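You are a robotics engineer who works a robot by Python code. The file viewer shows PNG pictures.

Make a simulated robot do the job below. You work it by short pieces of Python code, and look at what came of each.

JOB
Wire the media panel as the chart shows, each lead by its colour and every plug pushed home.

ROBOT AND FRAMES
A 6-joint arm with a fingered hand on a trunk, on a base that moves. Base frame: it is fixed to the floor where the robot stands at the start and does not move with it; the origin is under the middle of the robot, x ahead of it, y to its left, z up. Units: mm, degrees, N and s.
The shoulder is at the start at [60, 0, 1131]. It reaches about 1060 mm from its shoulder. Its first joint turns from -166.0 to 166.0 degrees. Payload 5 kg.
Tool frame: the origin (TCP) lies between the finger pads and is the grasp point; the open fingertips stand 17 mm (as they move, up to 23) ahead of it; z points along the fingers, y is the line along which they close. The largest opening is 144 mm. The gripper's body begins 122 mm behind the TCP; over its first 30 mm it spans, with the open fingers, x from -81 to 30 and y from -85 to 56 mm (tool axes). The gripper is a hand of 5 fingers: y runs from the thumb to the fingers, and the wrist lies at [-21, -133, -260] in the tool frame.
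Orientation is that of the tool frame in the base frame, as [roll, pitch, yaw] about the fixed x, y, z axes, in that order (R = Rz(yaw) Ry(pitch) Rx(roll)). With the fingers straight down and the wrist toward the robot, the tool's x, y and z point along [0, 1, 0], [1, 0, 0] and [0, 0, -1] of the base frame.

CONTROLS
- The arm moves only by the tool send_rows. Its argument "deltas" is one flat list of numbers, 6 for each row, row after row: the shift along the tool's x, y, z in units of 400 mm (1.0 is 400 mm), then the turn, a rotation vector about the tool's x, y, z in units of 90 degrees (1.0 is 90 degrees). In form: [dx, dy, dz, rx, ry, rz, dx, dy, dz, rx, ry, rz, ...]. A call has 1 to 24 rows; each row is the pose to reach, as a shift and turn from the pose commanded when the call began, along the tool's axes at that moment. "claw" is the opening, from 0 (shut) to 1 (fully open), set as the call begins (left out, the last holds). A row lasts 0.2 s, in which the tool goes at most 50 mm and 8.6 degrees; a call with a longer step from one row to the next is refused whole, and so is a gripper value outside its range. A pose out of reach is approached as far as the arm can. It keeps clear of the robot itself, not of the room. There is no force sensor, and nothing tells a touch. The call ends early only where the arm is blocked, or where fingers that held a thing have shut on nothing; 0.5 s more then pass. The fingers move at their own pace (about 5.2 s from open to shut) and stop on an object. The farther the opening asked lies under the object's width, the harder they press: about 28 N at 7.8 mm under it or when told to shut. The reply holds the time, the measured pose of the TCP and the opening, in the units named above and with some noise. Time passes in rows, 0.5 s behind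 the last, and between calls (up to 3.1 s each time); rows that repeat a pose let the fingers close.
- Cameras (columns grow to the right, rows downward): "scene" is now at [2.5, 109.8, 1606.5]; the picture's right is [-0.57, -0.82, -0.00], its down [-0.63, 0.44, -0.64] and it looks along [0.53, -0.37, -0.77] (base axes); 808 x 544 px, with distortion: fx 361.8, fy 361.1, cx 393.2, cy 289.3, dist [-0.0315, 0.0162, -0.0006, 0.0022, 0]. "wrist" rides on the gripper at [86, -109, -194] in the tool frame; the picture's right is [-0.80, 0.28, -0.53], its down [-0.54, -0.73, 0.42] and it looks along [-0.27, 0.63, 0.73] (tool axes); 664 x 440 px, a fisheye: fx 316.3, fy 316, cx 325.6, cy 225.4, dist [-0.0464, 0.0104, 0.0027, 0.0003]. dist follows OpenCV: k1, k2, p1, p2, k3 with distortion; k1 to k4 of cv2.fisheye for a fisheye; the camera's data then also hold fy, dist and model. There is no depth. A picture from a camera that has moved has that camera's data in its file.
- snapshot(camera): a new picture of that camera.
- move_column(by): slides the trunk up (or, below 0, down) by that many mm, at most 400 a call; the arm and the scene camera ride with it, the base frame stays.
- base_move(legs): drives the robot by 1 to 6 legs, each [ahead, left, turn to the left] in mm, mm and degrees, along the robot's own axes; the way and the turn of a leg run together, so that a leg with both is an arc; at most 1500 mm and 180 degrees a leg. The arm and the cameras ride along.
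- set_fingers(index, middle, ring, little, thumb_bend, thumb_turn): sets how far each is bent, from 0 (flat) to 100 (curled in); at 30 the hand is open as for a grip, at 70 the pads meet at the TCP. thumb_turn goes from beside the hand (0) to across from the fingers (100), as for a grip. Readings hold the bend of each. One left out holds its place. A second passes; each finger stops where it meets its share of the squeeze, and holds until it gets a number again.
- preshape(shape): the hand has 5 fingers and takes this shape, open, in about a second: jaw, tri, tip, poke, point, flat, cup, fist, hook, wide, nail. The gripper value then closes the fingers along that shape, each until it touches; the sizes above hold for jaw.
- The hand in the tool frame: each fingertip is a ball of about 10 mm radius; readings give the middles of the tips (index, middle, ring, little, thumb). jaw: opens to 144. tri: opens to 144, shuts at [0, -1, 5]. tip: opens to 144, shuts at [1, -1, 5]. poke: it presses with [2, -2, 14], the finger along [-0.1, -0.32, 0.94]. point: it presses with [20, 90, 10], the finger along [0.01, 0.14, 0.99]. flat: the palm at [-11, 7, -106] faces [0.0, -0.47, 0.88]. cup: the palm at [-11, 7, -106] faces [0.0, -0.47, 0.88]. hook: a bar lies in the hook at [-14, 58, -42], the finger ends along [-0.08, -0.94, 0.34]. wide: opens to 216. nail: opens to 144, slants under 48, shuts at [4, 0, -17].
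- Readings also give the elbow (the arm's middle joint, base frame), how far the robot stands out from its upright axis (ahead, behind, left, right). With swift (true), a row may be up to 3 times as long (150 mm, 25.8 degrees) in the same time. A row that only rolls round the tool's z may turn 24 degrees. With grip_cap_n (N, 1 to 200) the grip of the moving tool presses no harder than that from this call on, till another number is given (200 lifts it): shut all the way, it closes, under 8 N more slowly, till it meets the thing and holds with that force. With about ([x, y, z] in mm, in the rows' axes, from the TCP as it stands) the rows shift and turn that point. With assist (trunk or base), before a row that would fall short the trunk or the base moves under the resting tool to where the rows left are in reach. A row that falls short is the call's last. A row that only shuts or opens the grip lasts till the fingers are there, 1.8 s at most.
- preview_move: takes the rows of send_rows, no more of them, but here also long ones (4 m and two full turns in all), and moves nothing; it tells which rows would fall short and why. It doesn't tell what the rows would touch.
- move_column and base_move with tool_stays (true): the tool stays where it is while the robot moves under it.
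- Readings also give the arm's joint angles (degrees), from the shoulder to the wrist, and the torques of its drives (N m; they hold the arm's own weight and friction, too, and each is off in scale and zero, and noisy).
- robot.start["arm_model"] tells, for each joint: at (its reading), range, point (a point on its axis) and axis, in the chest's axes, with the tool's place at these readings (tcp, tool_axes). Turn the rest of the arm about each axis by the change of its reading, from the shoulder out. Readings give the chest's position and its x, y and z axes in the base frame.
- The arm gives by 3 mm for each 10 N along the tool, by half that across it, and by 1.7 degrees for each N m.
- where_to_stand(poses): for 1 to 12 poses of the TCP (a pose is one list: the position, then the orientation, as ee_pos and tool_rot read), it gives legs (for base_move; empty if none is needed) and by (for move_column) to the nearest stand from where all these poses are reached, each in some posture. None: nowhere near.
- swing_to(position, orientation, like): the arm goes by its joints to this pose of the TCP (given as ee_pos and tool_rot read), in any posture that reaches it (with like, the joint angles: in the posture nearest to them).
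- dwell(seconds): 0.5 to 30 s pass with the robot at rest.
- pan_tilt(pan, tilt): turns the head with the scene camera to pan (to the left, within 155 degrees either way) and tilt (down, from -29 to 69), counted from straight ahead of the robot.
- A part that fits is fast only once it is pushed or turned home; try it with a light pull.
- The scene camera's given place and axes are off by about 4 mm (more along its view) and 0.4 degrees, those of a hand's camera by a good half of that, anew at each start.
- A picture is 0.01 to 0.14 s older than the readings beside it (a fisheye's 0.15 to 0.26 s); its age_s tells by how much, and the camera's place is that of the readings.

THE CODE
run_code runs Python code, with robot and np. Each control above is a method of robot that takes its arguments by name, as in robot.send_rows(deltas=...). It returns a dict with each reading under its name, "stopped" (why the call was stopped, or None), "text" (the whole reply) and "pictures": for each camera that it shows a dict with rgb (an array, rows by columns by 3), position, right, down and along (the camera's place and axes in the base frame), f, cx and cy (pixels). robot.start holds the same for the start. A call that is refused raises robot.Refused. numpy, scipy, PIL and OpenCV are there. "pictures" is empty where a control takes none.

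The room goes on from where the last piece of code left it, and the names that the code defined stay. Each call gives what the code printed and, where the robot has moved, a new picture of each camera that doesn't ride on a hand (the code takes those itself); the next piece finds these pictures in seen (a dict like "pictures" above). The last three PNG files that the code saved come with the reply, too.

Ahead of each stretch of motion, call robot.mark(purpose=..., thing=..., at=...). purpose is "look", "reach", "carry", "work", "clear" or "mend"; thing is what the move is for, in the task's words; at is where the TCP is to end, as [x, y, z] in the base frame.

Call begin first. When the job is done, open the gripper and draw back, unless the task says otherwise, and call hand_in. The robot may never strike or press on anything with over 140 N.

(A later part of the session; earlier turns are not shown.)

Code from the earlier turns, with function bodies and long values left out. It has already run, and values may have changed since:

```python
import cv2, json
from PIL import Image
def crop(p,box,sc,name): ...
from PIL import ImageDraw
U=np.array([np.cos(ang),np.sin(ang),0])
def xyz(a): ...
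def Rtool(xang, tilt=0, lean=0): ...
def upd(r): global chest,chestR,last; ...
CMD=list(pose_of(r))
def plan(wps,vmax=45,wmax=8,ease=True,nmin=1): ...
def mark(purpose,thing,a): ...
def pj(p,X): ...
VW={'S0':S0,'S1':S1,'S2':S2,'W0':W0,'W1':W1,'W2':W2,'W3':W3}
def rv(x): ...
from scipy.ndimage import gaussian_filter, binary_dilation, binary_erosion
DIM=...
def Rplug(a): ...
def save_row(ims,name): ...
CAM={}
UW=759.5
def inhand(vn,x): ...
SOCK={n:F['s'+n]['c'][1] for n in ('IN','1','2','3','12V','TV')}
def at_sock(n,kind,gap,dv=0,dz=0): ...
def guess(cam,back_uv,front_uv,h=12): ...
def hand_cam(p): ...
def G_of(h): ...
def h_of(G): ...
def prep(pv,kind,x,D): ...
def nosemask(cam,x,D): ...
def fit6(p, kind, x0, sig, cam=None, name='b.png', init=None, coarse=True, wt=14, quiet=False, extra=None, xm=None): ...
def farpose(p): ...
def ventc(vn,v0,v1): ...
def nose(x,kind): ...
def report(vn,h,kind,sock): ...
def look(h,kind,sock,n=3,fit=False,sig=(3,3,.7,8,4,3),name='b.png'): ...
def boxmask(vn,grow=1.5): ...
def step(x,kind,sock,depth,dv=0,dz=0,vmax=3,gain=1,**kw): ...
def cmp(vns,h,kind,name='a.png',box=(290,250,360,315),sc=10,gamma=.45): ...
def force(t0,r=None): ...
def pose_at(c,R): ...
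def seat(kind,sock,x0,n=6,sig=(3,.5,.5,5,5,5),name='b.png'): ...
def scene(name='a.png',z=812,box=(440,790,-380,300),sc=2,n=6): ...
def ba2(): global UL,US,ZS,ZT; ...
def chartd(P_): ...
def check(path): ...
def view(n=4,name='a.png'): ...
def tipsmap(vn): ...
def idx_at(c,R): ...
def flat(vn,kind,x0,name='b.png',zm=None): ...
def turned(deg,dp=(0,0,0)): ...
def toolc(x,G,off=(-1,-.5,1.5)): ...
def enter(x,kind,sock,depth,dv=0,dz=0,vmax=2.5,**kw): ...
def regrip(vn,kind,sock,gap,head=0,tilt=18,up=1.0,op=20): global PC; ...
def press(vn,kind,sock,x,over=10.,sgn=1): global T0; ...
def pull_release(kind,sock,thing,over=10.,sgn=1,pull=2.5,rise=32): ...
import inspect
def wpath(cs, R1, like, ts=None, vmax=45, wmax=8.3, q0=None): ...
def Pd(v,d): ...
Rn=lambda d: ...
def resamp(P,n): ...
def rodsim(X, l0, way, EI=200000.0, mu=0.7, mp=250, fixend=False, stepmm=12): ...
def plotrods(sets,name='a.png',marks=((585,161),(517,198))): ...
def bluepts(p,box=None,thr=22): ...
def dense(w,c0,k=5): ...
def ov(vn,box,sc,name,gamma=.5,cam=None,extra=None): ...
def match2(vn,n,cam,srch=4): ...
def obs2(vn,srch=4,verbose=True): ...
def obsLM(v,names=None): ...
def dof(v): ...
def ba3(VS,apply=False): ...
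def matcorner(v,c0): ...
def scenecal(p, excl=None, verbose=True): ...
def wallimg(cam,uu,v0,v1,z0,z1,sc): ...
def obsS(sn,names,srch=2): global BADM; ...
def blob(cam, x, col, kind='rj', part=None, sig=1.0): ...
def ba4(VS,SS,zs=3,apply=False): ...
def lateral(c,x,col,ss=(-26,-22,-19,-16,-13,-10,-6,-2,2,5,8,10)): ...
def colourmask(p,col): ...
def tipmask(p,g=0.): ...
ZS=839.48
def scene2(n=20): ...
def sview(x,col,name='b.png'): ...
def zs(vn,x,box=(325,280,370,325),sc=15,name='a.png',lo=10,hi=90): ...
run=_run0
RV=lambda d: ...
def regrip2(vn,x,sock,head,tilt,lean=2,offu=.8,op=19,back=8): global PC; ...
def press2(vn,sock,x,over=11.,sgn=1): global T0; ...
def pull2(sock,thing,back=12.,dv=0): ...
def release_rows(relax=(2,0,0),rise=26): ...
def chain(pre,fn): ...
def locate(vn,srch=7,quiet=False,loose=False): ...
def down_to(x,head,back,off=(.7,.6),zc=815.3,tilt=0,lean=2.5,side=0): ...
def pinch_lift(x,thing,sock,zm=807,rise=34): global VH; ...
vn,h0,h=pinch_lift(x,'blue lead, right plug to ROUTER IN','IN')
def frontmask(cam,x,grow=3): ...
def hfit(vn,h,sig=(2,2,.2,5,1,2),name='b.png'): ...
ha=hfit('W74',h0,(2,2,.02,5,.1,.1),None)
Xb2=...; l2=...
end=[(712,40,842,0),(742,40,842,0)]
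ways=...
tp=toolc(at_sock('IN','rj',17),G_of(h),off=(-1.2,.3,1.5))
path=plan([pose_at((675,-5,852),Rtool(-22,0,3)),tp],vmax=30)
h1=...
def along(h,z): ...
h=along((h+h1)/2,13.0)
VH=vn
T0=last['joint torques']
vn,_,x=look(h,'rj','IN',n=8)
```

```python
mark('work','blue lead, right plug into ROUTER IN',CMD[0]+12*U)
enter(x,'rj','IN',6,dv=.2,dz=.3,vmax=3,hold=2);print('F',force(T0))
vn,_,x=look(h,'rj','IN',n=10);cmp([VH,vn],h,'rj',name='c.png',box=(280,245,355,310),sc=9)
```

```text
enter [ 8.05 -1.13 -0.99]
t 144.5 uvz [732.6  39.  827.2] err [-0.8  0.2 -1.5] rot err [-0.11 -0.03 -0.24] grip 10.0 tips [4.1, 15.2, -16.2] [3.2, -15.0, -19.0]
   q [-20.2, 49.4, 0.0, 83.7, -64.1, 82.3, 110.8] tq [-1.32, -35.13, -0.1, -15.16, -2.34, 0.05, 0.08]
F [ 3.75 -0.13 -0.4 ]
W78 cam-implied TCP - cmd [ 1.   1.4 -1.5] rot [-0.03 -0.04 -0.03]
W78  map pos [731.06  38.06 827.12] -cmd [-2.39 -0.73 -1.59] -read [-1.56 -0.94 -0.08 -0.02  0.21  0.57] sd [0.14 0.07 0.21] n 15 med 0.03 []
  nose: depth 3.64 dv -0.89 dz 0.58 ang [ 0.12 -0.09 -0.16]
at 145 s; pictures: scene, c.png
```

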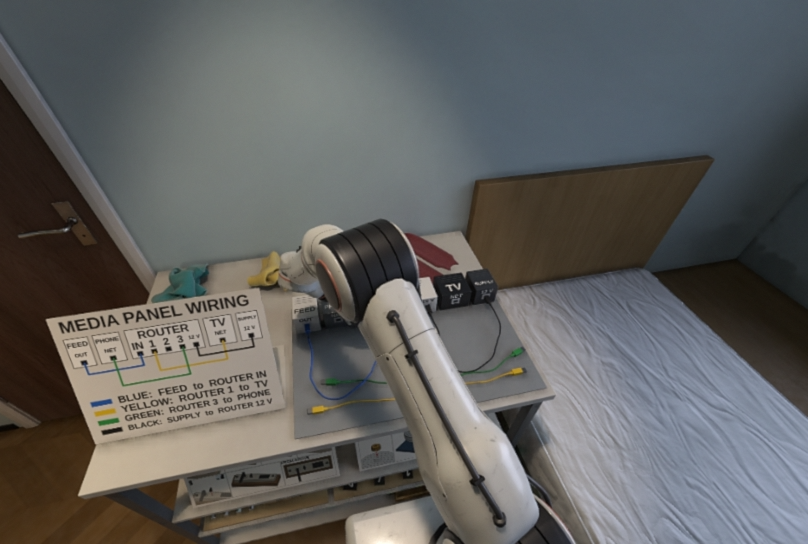

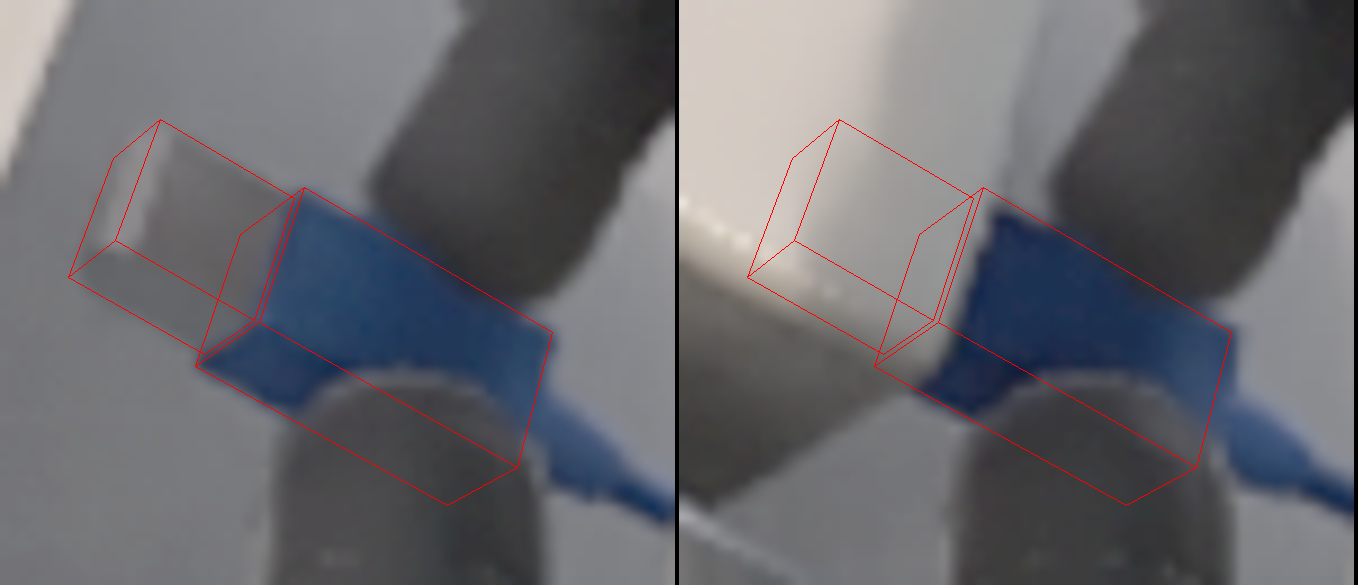

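```python
run([(CMD[0]+xyz(d),CMD[1]) for d in((2.5,.7,-.1),(5,.9,-.2),(7.5,1,-.2))],hold=2);print('F',force(T0))
vn,x=seat('rj','IN',at_sock('IN','rj',-9),n=10,sig=(3,.4,.4,3,3,3));report(vn,h,'rj','IN');cmp([VH,vn],h,'rj',name='c.png',box=(280,245,355,310),sc=9)
```

```text
t 145.6 uvz [737.7  41.5 826.3] err [-3.3  1.7 -2.2] rot err [-0.02 -0.13 -0.34] grip 10.0 tips [4.1, 15.2, -16.2] [1.4, -15.0, -19.4]
   q [-20.1, 50.4, 0.0, 82.0, -64.2, 83.0, 110.1] tq [-0.93, -36.44, 0.23, -17.44, -2.96, -1.16, 0.24]
F [ 8.93  0.11 -1.27]
W79 cam-implied TCP - cmd [ 0.2  1.3 -2.1] rot [-0.12 -0.06 -0.22]
W79  map pos [737.    39.26 826.01] -cmd [-3.96 -0.53 -2.49] -read [-0.68 -2.25 -0.29 -0.12  0.    0.47] sd [0.14 0.09 0.19] n 15 med 0.05 ['SU']
fit [743.73  40.62 839.47  -0.73   0.54   0.37] sd [1.24 0.36 0.38 2.49 2.68 2.64] rms 2.19
  GAP 3.62
tips in plug frame [[-2.9, -15.6, 3.9], [-5.4, 14.8, 4.9]]
  nose: depth 9.51 dv 0.20 dz -0.36 ang [-0.08  0.22 -0.16]
at 146 s; pictures: scene, b.png, c.png
```

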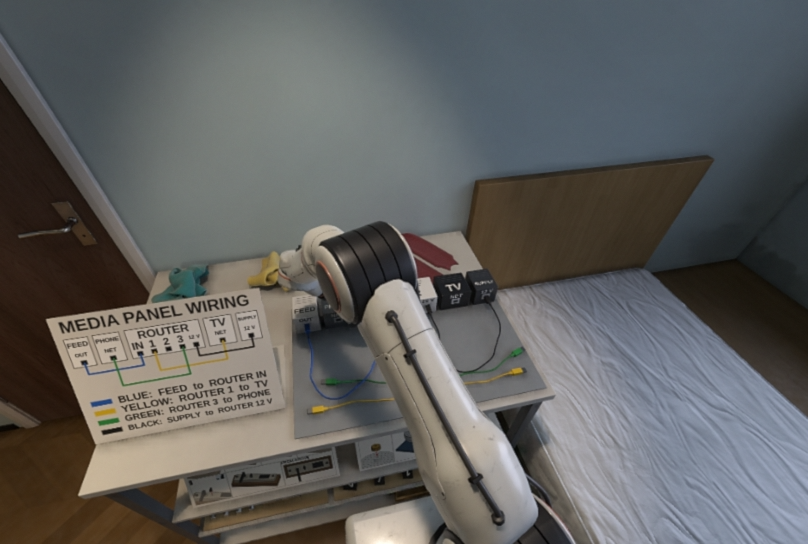

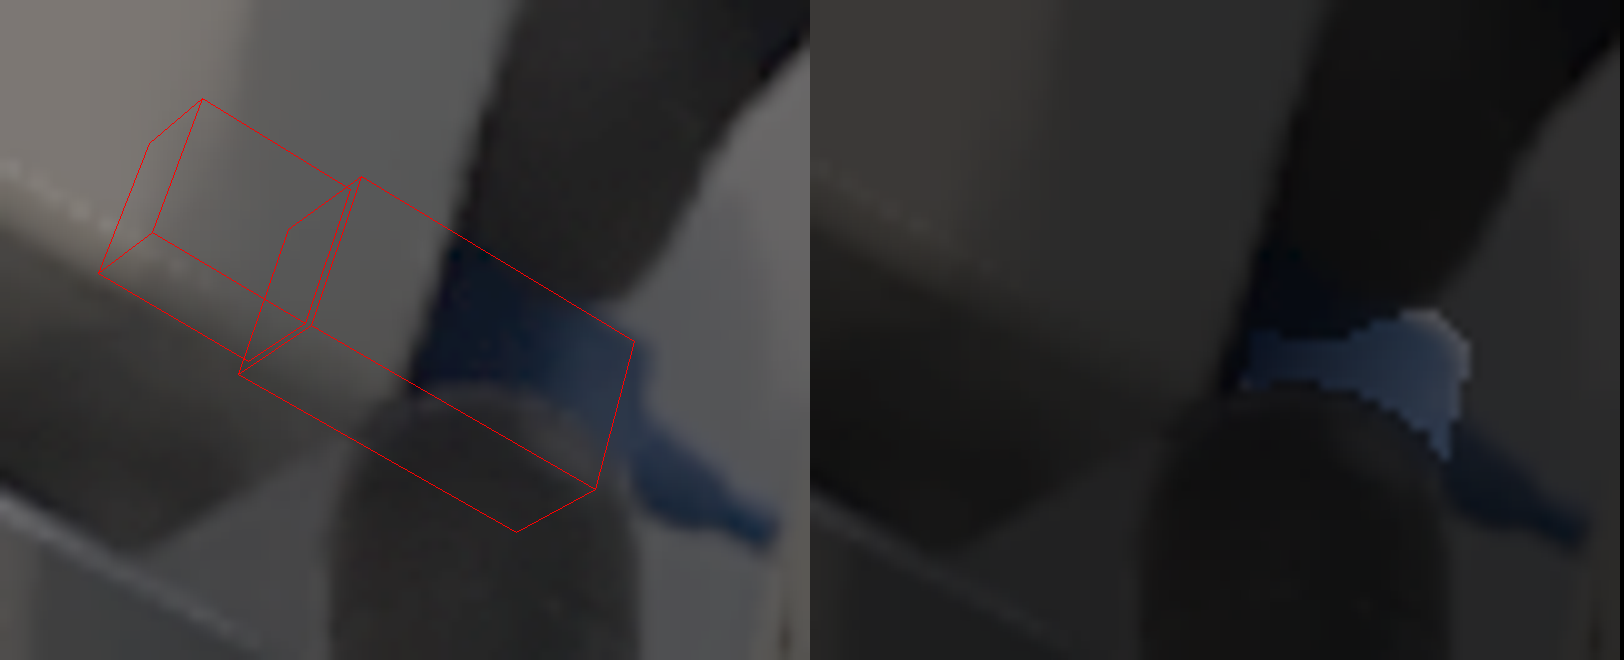

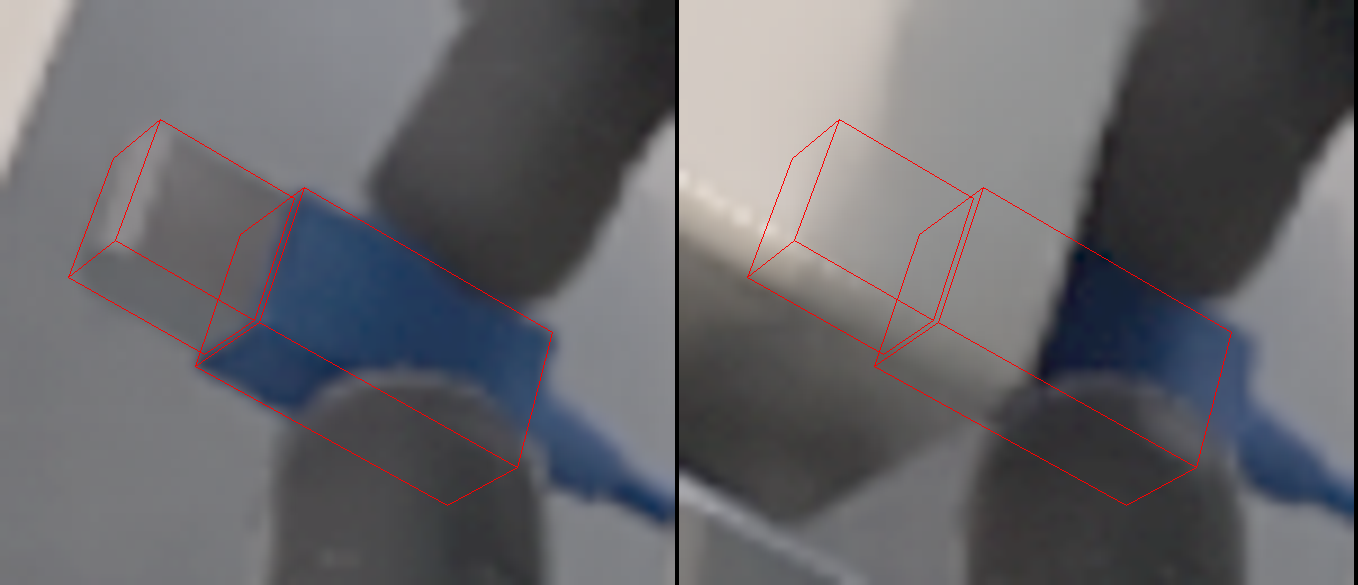

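```python
x[0]=742.2
mark('work','blue lead, right plug: press home in ROUTER IN',CMD[0]-14*U)
vn,x=regrip2(vn,x,'IN',0,12,offu=1.2);cmp([vn],h_of(inhand(vn,x)),'rj',name='c.png',box=(250,220,355,310),sc=9)
```

```text
t 147.3 uvz [722.6  42.4 824. ] err [ 2.   2.9 -1. ] rot err [-0.21 -0.04 -0.13] grip 18.7 tips [3.7, 19.9, -16.1] [3.1, -20.5, -16.7]
   q [-22.0, 42.7, 0.0, 98.1, -68.3, 67.6, 132.3] tq [-1.18, -31.45, 0.18, -12.74, -1.64, 1.19, -0.21]
W80 cam-implied TCP - cmd [ 2.1  2.2 -0.1] rot [-0.19  0.02  0.05]
W80  map pos [720.7   40.12 824.13] -cmd [ 0.16  0.61 -0.83] -read [-1.86 -2.26  0.13 -0.02  0.11  0.46] sd [0.12 0.05 0.2 ] n 20 med 0.05 []
fit [741.54  40.51 838.82   0.59  -0.12   2.07] sd [0.09 0.15 0.23 0.44 0.54 0.72] rms 2.68
  GAP 5.81
tips in plug frame [[-20.7, -19.4, 3.2], [-21.1, 21.0, 0.7]]
at 147 s; pictures: scene, b.png, c.png
```

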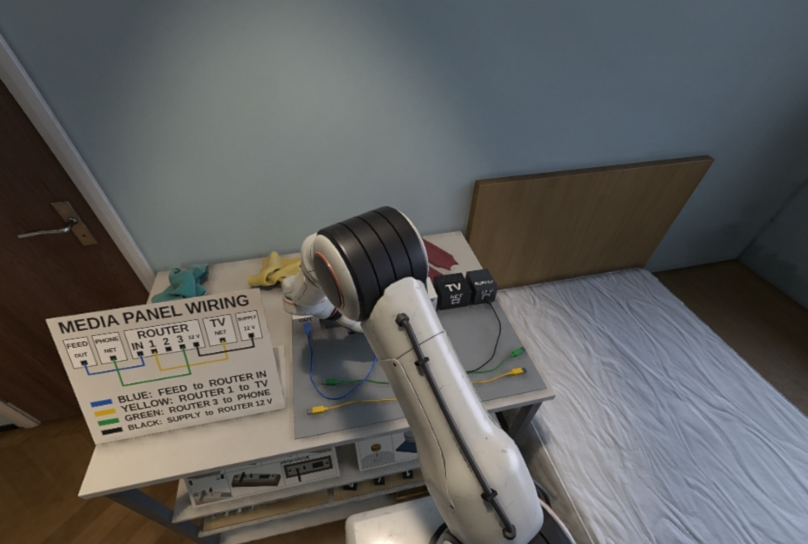

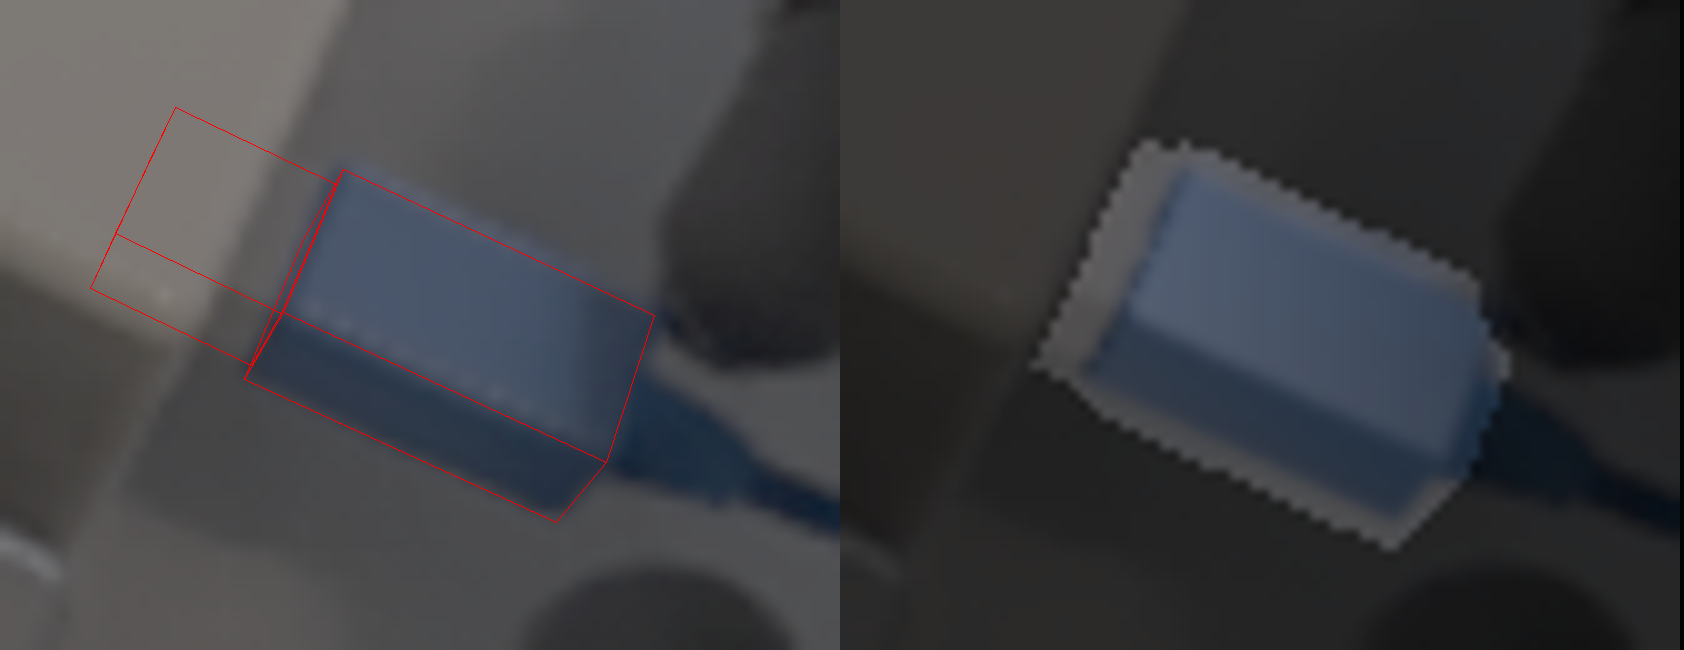

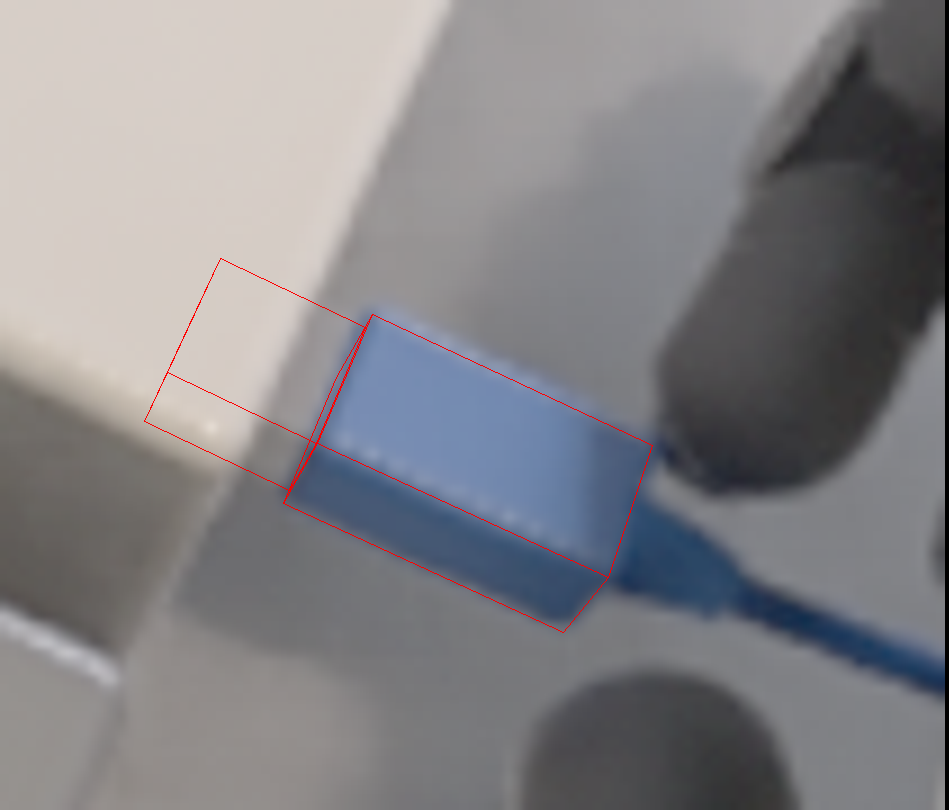

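```python
mark('work','blue lead, right plug: press home in ROUTER IN',CMD[0]+6*U)
x[2]=ZS;vn,x=press2(vn,'IN',x,over=10,sgn=.8);cmp([vn],h_of(inhand(vn,x)),'rj',name='c.png',box=(250,220,355,310),sc=9)
```

```text
adjust [ 0.73 -0.3  -0.62]
t 148.2 uvz [722.   41.6 824.3] err [ 0.7  2.3 -0. ] rot err [-0.21  0.06 -0.13] grip 2.6 tips [4.0, 13.0, -15.2] [2.9, -14.0, -16.6]
   q [-21.9, 42.9, 0.0, 97.9, -68.3, 67.6, 132.2] tq [-1.23, -31.38, 0.42, -12.91, -1.75, 0.96, -0.13]
F [ 1.01  0.11 -0.73]
t 149.6 uvz [727.8  41.  822.5] err [-8.3  0.5 -1.8] rot err [-0.11 -0.24 -1.01] grip 2.2 tips [5.1, 11.6, -15.5] [0.4, -9.6, -19.9]
   q [-21.6, 44.2, 0.0, 95.9, -68.1, 68.5, 131.6] tq [-1.26, -38.46, 0.09, -24.5, -5.39, -3.63, 0.5]
F [23.74  2.9  -1.28]
W81 cam-implied TCP - cmd [-6.   1.3 -3.2] rot [-0.19 -0.18 -0.78]
W81  map pos [726.53  39.22 822.09] -cmd [-9.54 -1.27 -2.26] -read [-1.26 -1.81 -0.41 -0.19  0.44  0.67] sd [0.13 0.06 0.21] n 20 med 0.07 ['pvl']
fit [748.98  40.54 839.52   1.93  -1.6    1.89] sd [0.39 0.2  0.27 1.54 2.32 1.23] rms 2.31
  GAP -1.63
tips in plug frame [[-21.0, -11.7, -1.0], [-25.7, 9.9, 0.7]]
at 150 s; pictures: scene, b.png, c.png
```

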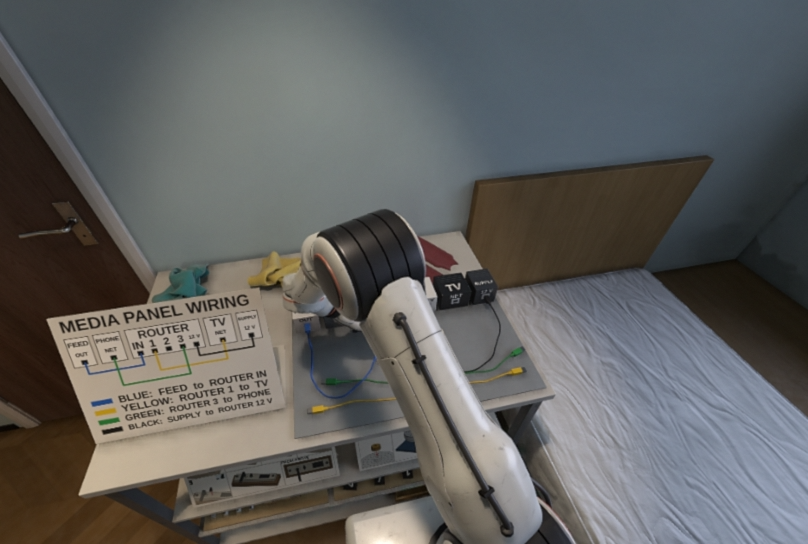

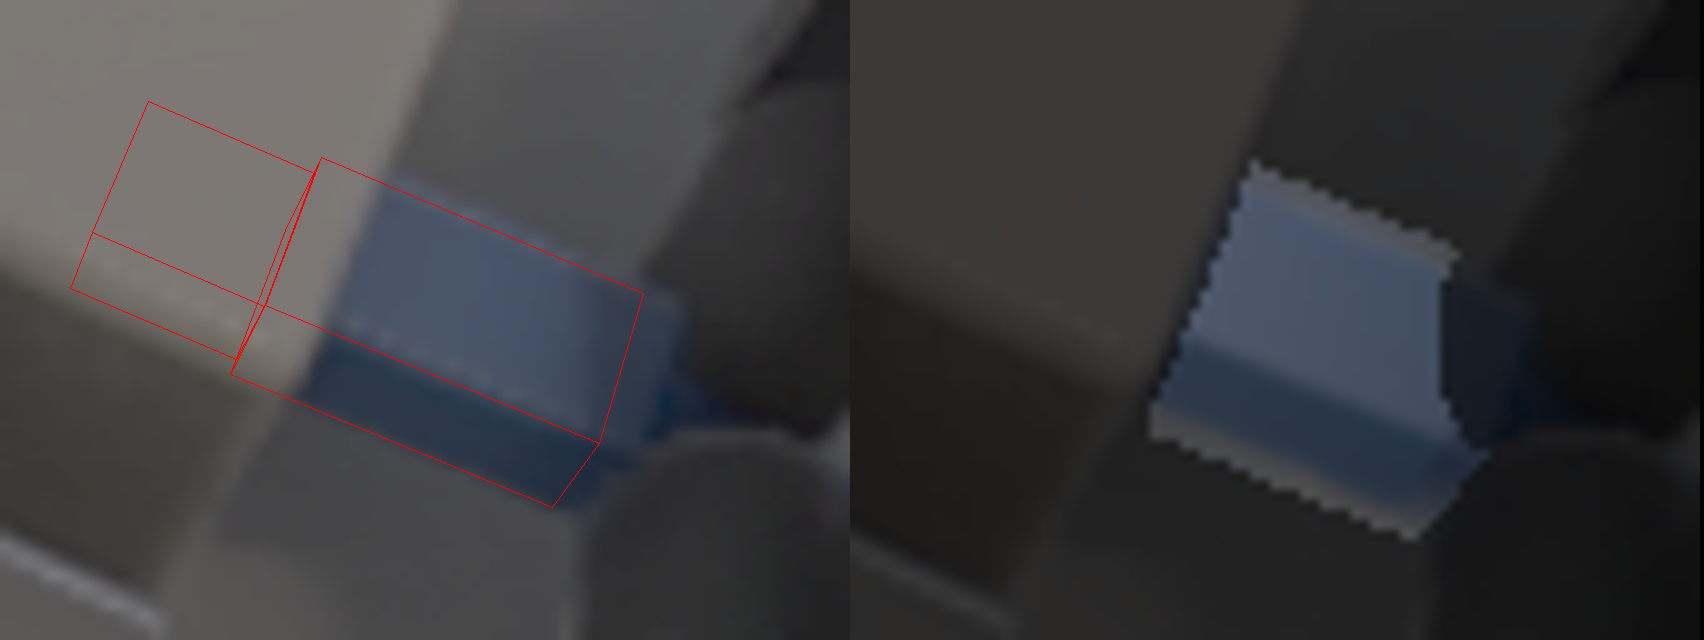

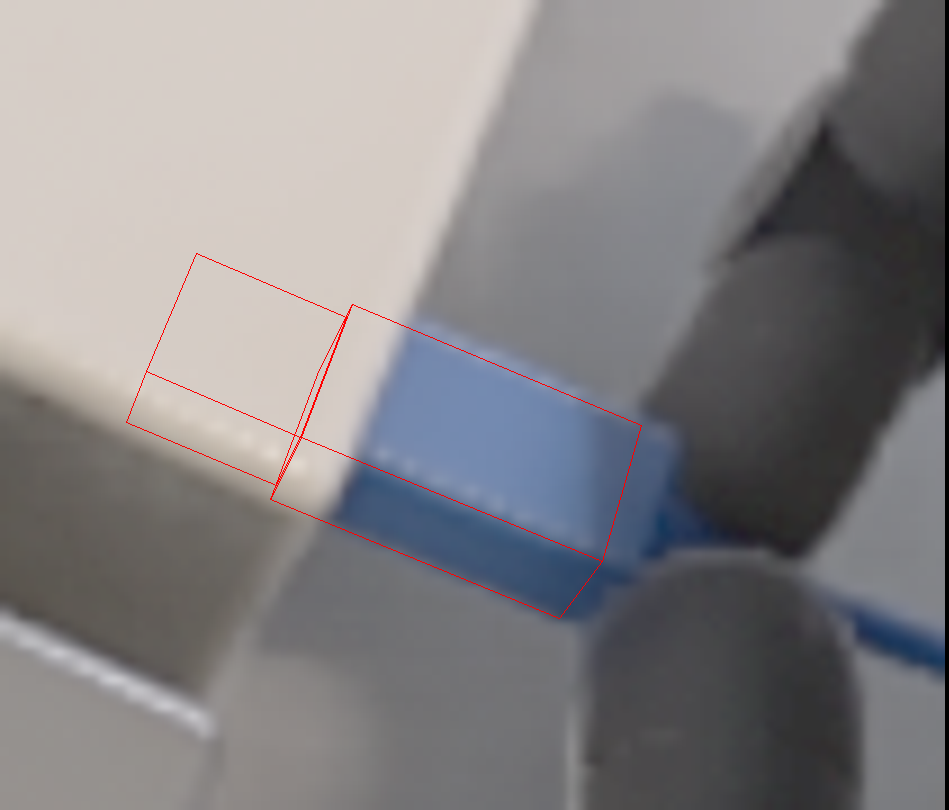

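```python
def rear(pairs,name='a.png',H=5,L=24.,gamma=.45):
    ims=[]
    for v,s in pairs:
        v0=SOCK[s];sc=14;u0,u1=722,766;uu,vv=np.meshgrid(u1-(np.arange((u1-u0)*sc)+.5)/sc,v0+13-(np.arange(26*sc)+.5)/sc,indexing='ij');m=pj(CAM[v],xyz(np.c_[uu.ravel(),vv.ravel(),np.full(uu.size,ZS+H)])).reshape(*uu.shape,2).astype(np.float32)
        im=Image.fromarray(cv2.remap((255*(VW[v]['rgb']/255.)**gamma).astype(np.uint8),m[...,0],m[...,1],cv2.INTER_CUBIC));d=ImageDraw.Draw(im)
        for g in range(-1,8):
            Y=(u1-(UW-g-L))*sc;d.line([(14,Y),(60,Y)],fill=(255,255,0));d.line([(304,Y),(364,Y)],fill=(255,255,0));d.text((2,Y-5),str(g),fill=(255,255,0))
        Y=(u1-(UW-1-L))*sc
        for X in range(60,304,12): d.point((X,Y),fill=(255,0,0))
        d.line([(0,(u1-UW)*sc),(60,(u1-UW)*sc)],fill=(0,255,0));d.text((2,2),v+' '+s,fill=(255,0,0));ims.append(np.array(im))
    save_row(ims,name)
rear([('W80','IN'),('W81','IN'),('W69','FEED'),('W70','FEED'),('W71','FEED')])
```

```text
at 150 s; pictures: a.png
```

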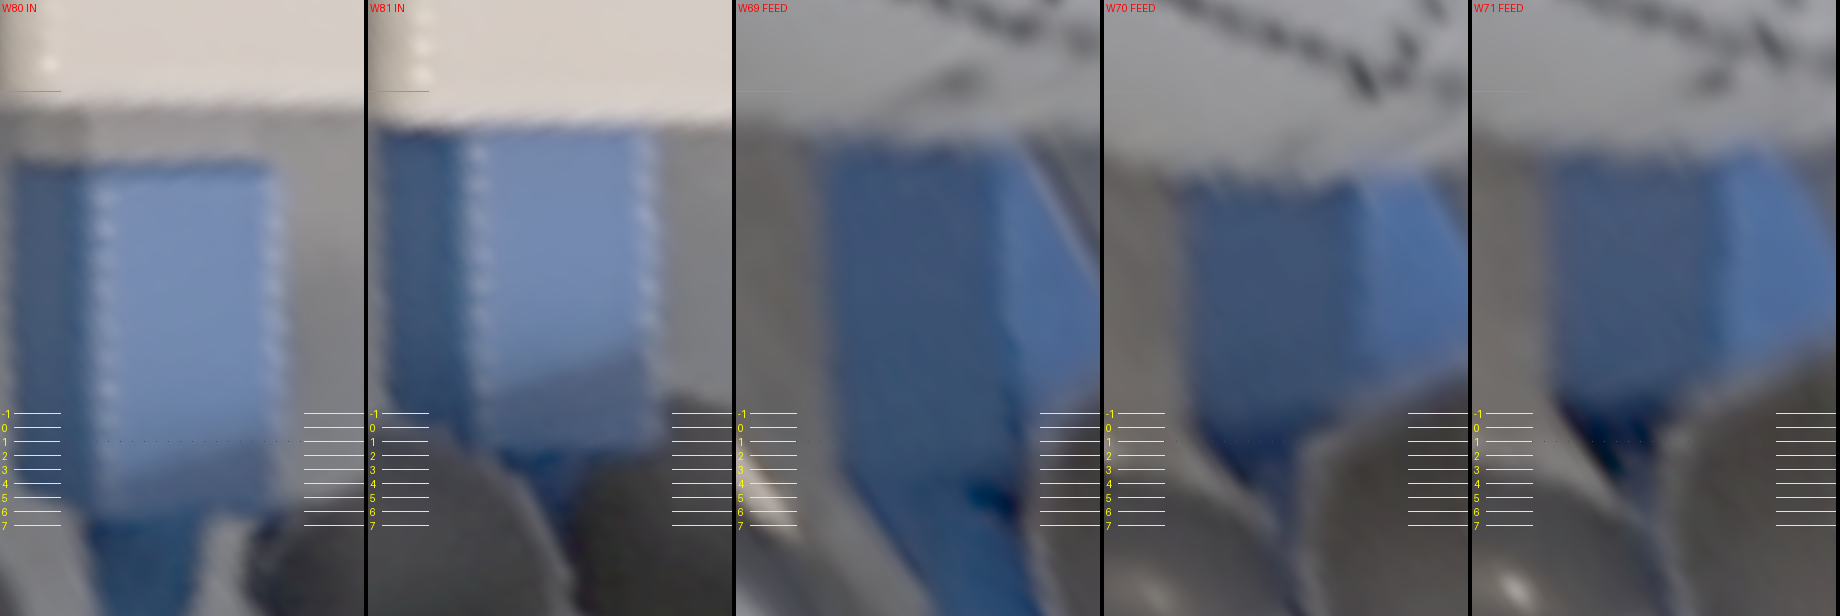

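```python
vp=vn;vn,x=pull2('IN','blue lead, right plug',12.5,-1.3);rear([(vp,'IN'),(vn,'IN')],name='c.png');c=scene('a.png');crop(VW[vn],(0,0,664,440),2,'b.png')
```

```text
t 150.7 uvz [726.1  40.8 823.2] err [ 2.5  1.7 -1.1] rot err [-0.11 -0.14 -0.31] grip 2.4 tips [4.8, 9.9, -16.3] [2.6, -10.4, -18.9]
   q [-21.8, 43.3, 0.0, 97.3, -68.2, 67.7, 132.0] tq [-1.72, -31.13, -0.02, -12.13, -1.29, 1.45, -0.29]
F [-1.93  0.68  0.46]
W82 cam-implied TCP - cmd [ 4.2  2.6 -1.7] rot [-0.08  0.04 -0.1 ]
W82  map pos [725.01  39.3  823.09] -cmd [ 1.44  0.11 -1.26] -read [-1.05 -1.55 -0.11 -0.12  0.17  0.51] sd [0.12 0.06 0.2 ] n 21 med 0.05 ['rB']
fit [751.6   40.47 839.55   2.26  -1.06   1.31] sd [0.33 0.21 0.26 1.37 2.34 1.18] rms 1.78
  GAP -4.25
tips in plug frame [[-25.6, -9.4, 0.6], [-27.6, 11.0, 1.4]]
at 151 s; pictures: scene, c.png, a.png, b.png
```

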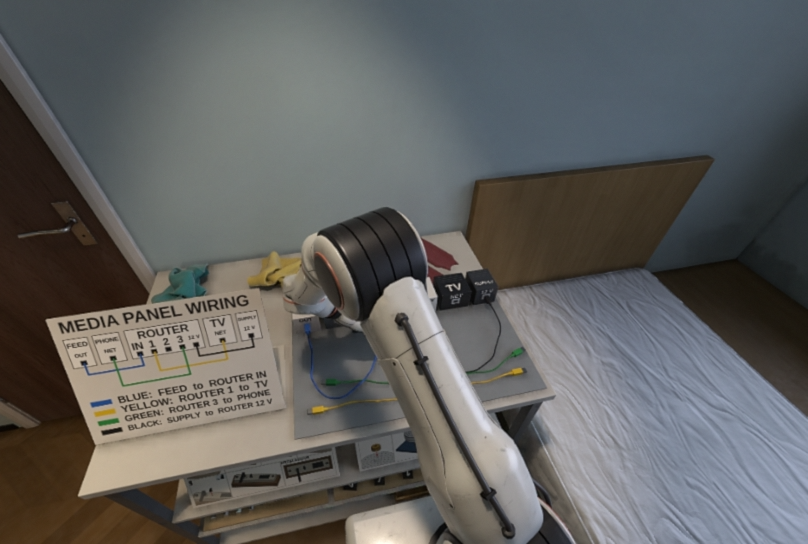

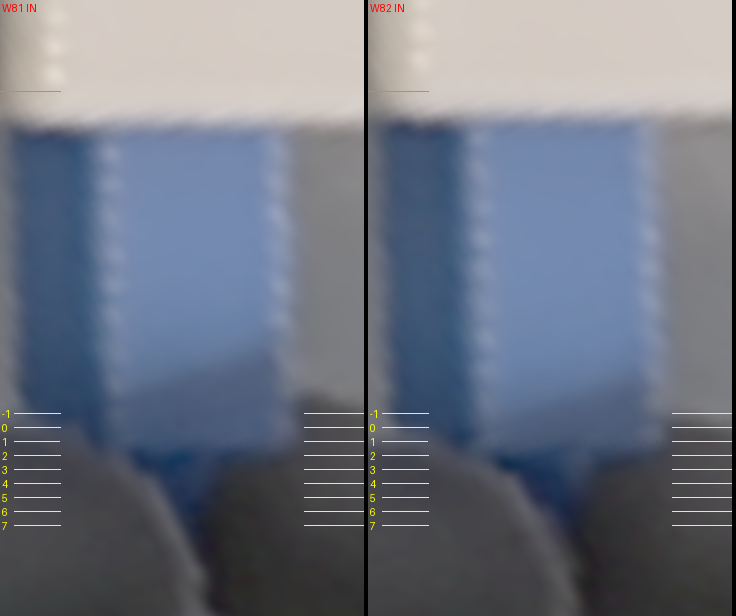

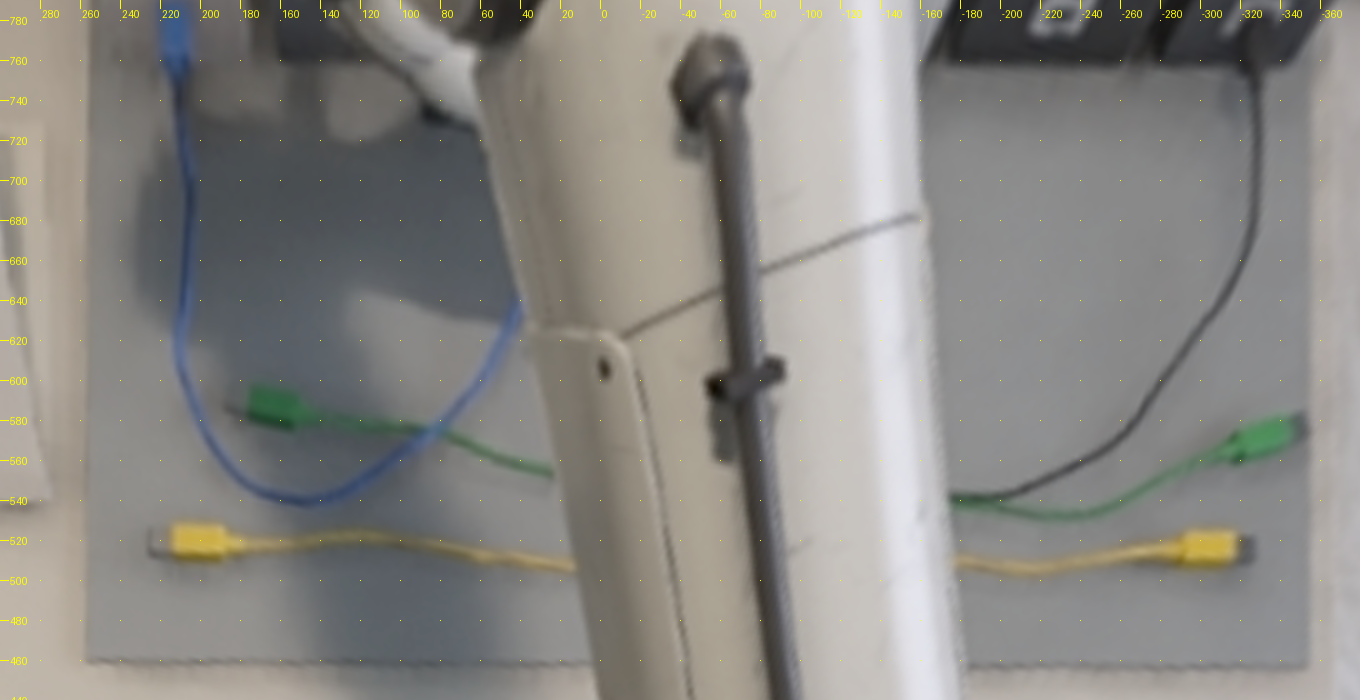

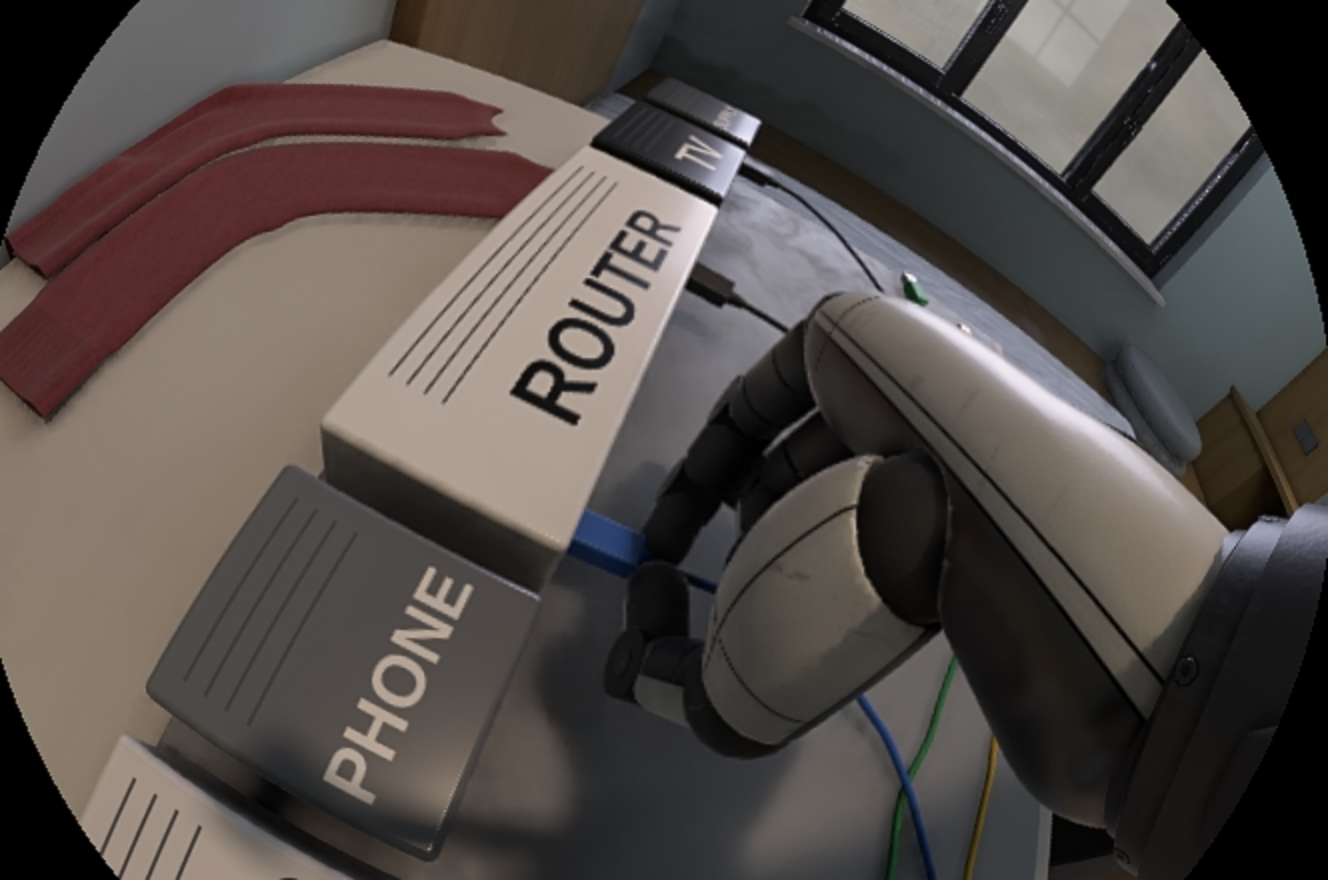

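```python
run([(CMD[0]-2.2*U,CMD[1])],hold=2);print('F',force(T0));v2=view(10,None);rear([('W81','IN'),(vn,'IN'),(v2,'IN')],name='c.png');vn=v2
rear([('W72','12V'),('W73','12V'),('W75','12V'),('W72','SUP')],H=6,name='a.png',gamma=.7)
```

```text
t 151.4 uvz [726.1  40.2 823.6] err [ 4.7  1.  -0.7] rot err [-0.11 -0.04 -0.21] grip 2.3 tips [4.8, 9.9, -16.3] [3.1, -9.9, -19.0]
   q [-21.7, 43.1, 0.0, 97.4, -68.2, 67.7, 131.9] tq [-1.77, -30.52, 0.12, -10.92, -0.92, 2.02, -0.37]
F [-4.66  0.41  1.06]
W83 cam-implied TCP - cmd [ 5.6  1.4 -2.1] rot [-0.17  0.03 -0.04]
W83  map pos [723.83  39.06 823.17] -cmd [ 2.47 -0.13 -1.18] -read [-2.23 -1.15 -0.43 -0.1   0.25  0.54] sd [0.12 0.06 0.2 ] n 20 med 0.06 []
at 151 s; pictures: scene, c.png, a.png
```

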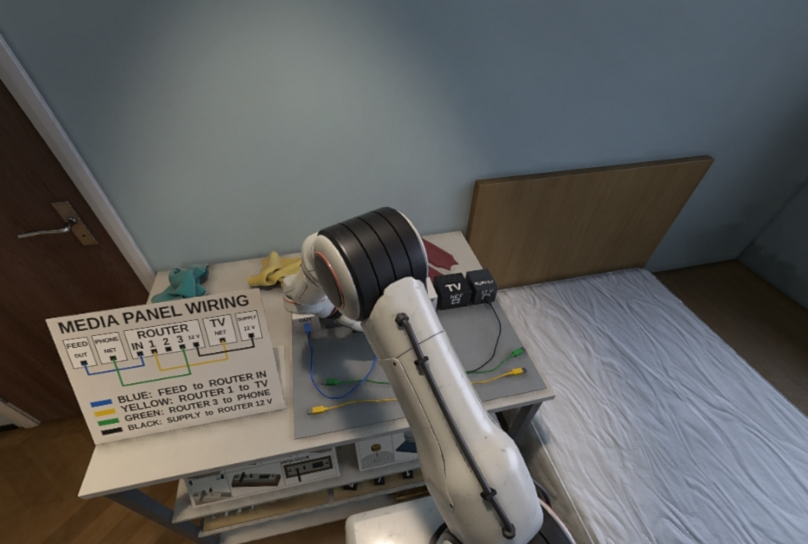

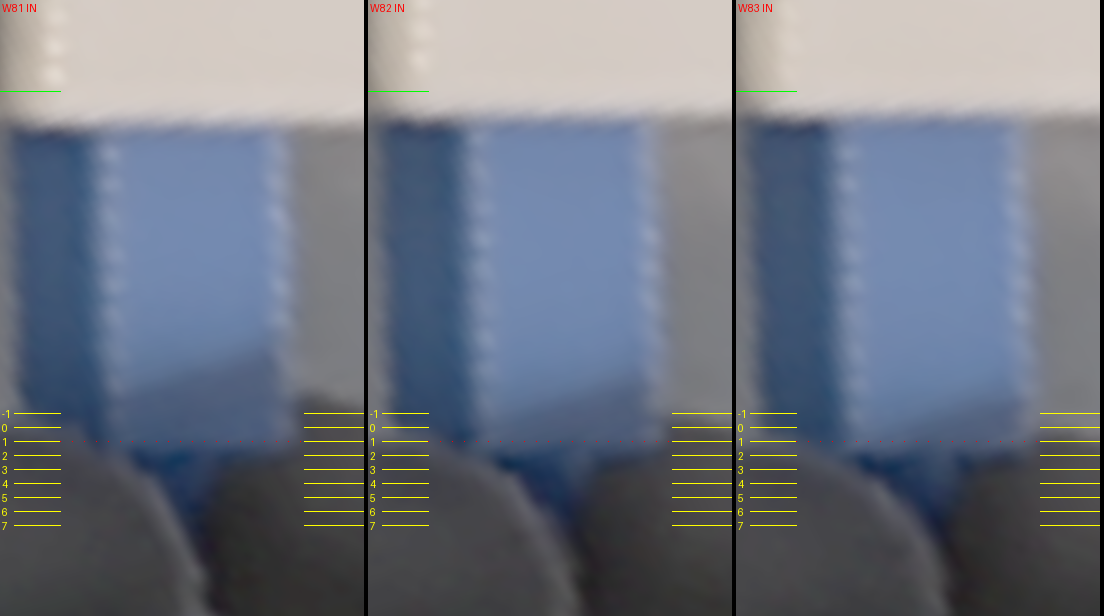

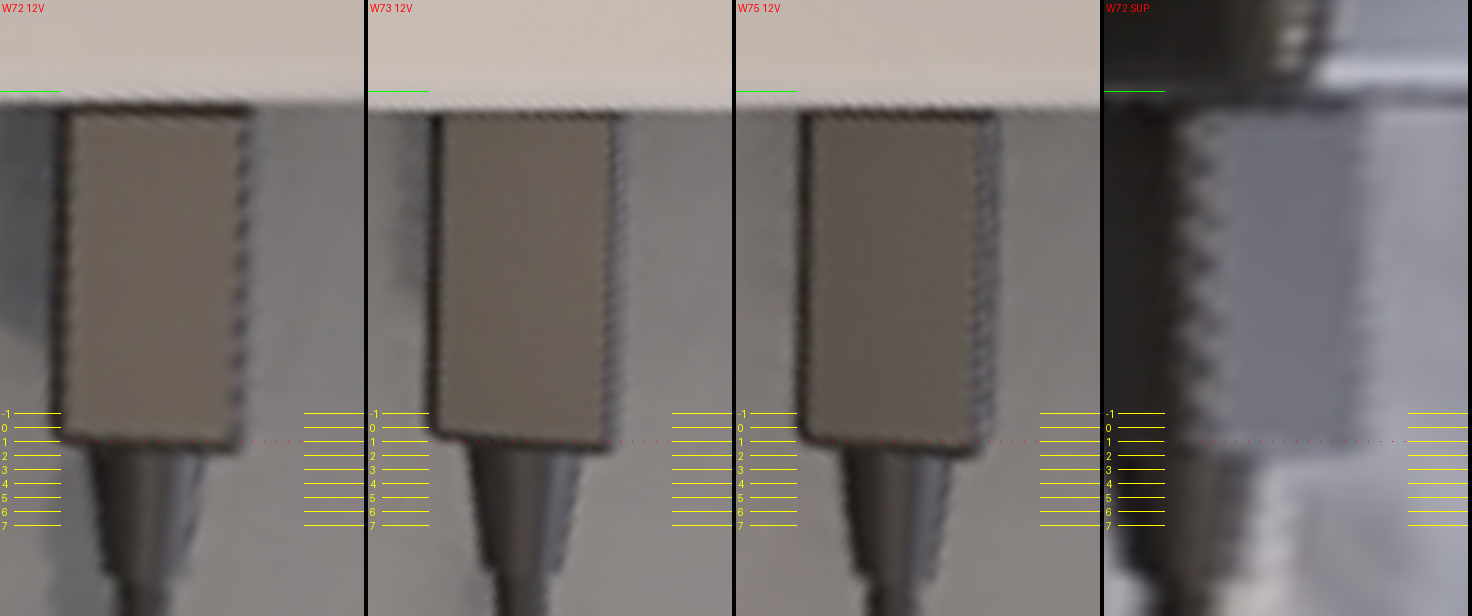

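```python
gp=[(573,-325,816),(567,-306,813),(545,-265,810),(533,-230,810),(538,-180,810),(534,-100,810),(532,-40,810),(545,0,810),(560,40,810),(576,90,810),(582,140,811),(590,178,811)]
Xg,lg=resamp(gp,28);print(lg)
PAR=((1.2e6,.3,150),(1.2e6,.6,50),(8e5,.6,50),(8e5,.6,150))
end=[(712,-90,842,0),(742,-90,842,0)];l=[(573,-325,850,-73)]
ways=[l+[(650,-200,880,-35)]+end,l+[(690,-280,890,-45),(705,-160,900,-15)]+end,l+[(690,-310,900,-50),(715,-180,930,-20)]+end]
sets=[[rodsim(Xg,lg,w,EI=EI,mu=mu,mp=mp)[-1] for EI,mu,mp in PAR] for w in ways]
gq=[(585,157,816)]+gp[::-1][1:-1]+[(578,-343,811)];Xg2,lg2=resamp(gq,28)
sets.append([rodsim(Xg2,lg2,[(585,157,850,79),(660,135,850,30),(712,122,842,0),(742,122,842,0)],EI=EI,mu=mu,mp=mp)[-1] for EI,mu,mp in PAR])
plotrods(sets)
```

```text
19.312648253253318
at 151 s; pictures: a.png
```

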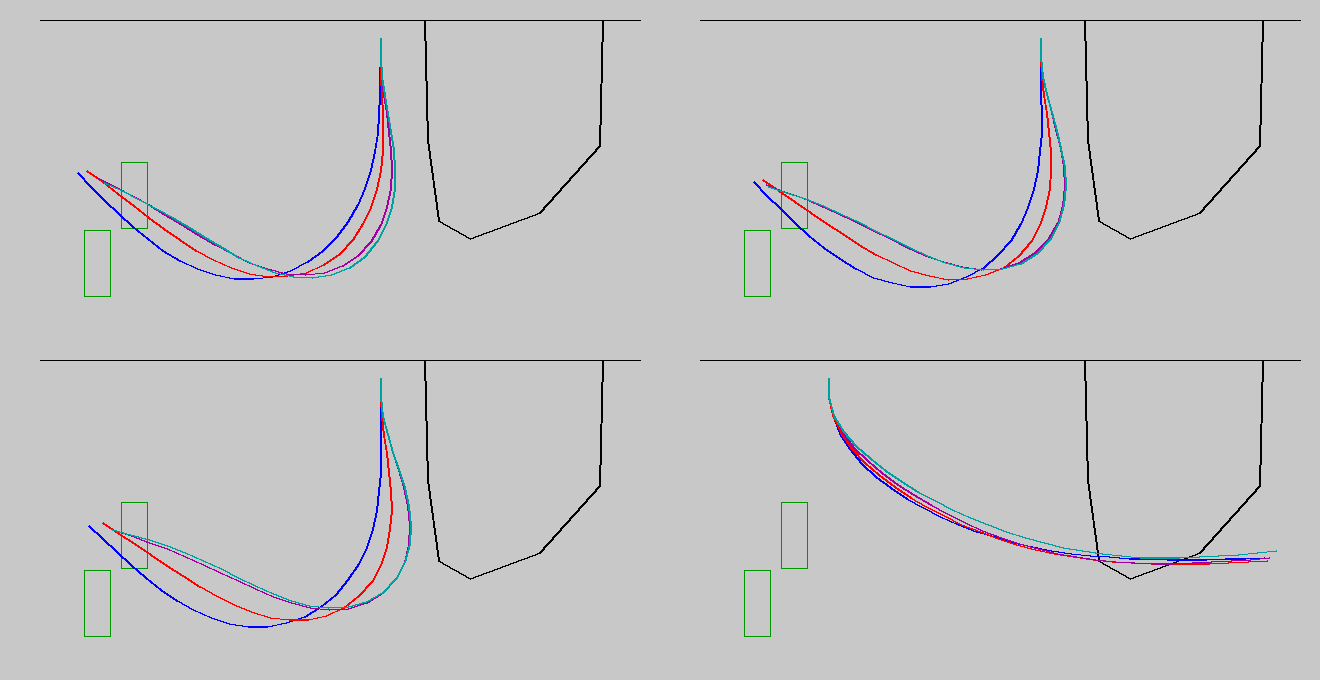

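```python
BLUE=[(724,208),(680,205),(615,211),(575,198),(548,178),(539,150),(548,118),(576,84),(610,55),(650,40),(724,40)]
src2=inspect.getsource(plotrods).replace("        for m in marks","        d.line([T(p) for p in BLUE],fill=(60,60,120),width=2)\n        for m in marks");exec(src2)
end=[(718,-90,842,0),(742,-90,842,0)]
ways=[l+[(690,-320,930,-50),(730,-300,970,-40),(725,-180,920,-15)]+end,
      l+[(690,-340,930,-55),(740,-330,960,-45),(730,-180,920,-15)]+end,
      l+[(640,-320,990,-55),(700,-290,1040,-45),(725,-170,940,-15)]+end,
      l+[(690,-340,950,-55),(760,-330,990,-45),(740,-170,930,-15)]+end,
      l+[(690,-320,930,-55),(790,-280,950,-45),(770,-150,930,-15),(725,-95,890,0)]+end,
      l+[(690,-340,930,-60),(740,-330,960,-60),(730,-150,900,-50),(720,-95,850,-30)]+end]
sets=[[rodsim(Xg,lg,w,EI=EI,mu=mu,mp=mp)[-1] for EI,mu,mp in PAR] for w in ways];plotrods(sets,marks=((517,198),))
for w in ways: print([X[-1,:2].round(0).tolist() for X in rodsim(Xg,lg,w,EI=1.2e6,mu=.6,mp=50)])
```

```text
[[590.0, 178.0], [591.0, 179.0], [577.0, 157.0], [572.0, 144.0], [570.0, 146.0], [594.0, 168.0], [595.0, 168.0]]
[[590.0, 178.0], [591.0, 179.0], [573.0, 140.0], [570.0, 119.0], [567.0, 123.0], [587.0, 135.0], [589.0, 134.0]]
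[[590.0, 178.0], [591.0, 179.0], [576.0, 140.0], [573.0, 124.0], [572.0, 125.0], [591.0, 136.0], [592.0, 135.0]]
[[590.0, 178.0], [591.0, 179.0], [572.0, 132.0], [571.0, 97.0], [569.0, 100.0], [570.0, 101.0], [570.0, 101.0]]
[[590.0, 178.0], [591.0, 179.0], [577.0, 159.0], [569.0, 147.0], [564.0, 153.0], [563.0, 155.0], [588.0, 172.0], [590.0, 171.0]]
[[590.0, 178.0], [591.0, 179.0], [573.0, 142.0], [569.0, 123.0], [561.0, 144.0], [561.0, 145.0], [589.0, 166.0], [590.0, 166.0]]
at 151 s; pictures: a.png
```

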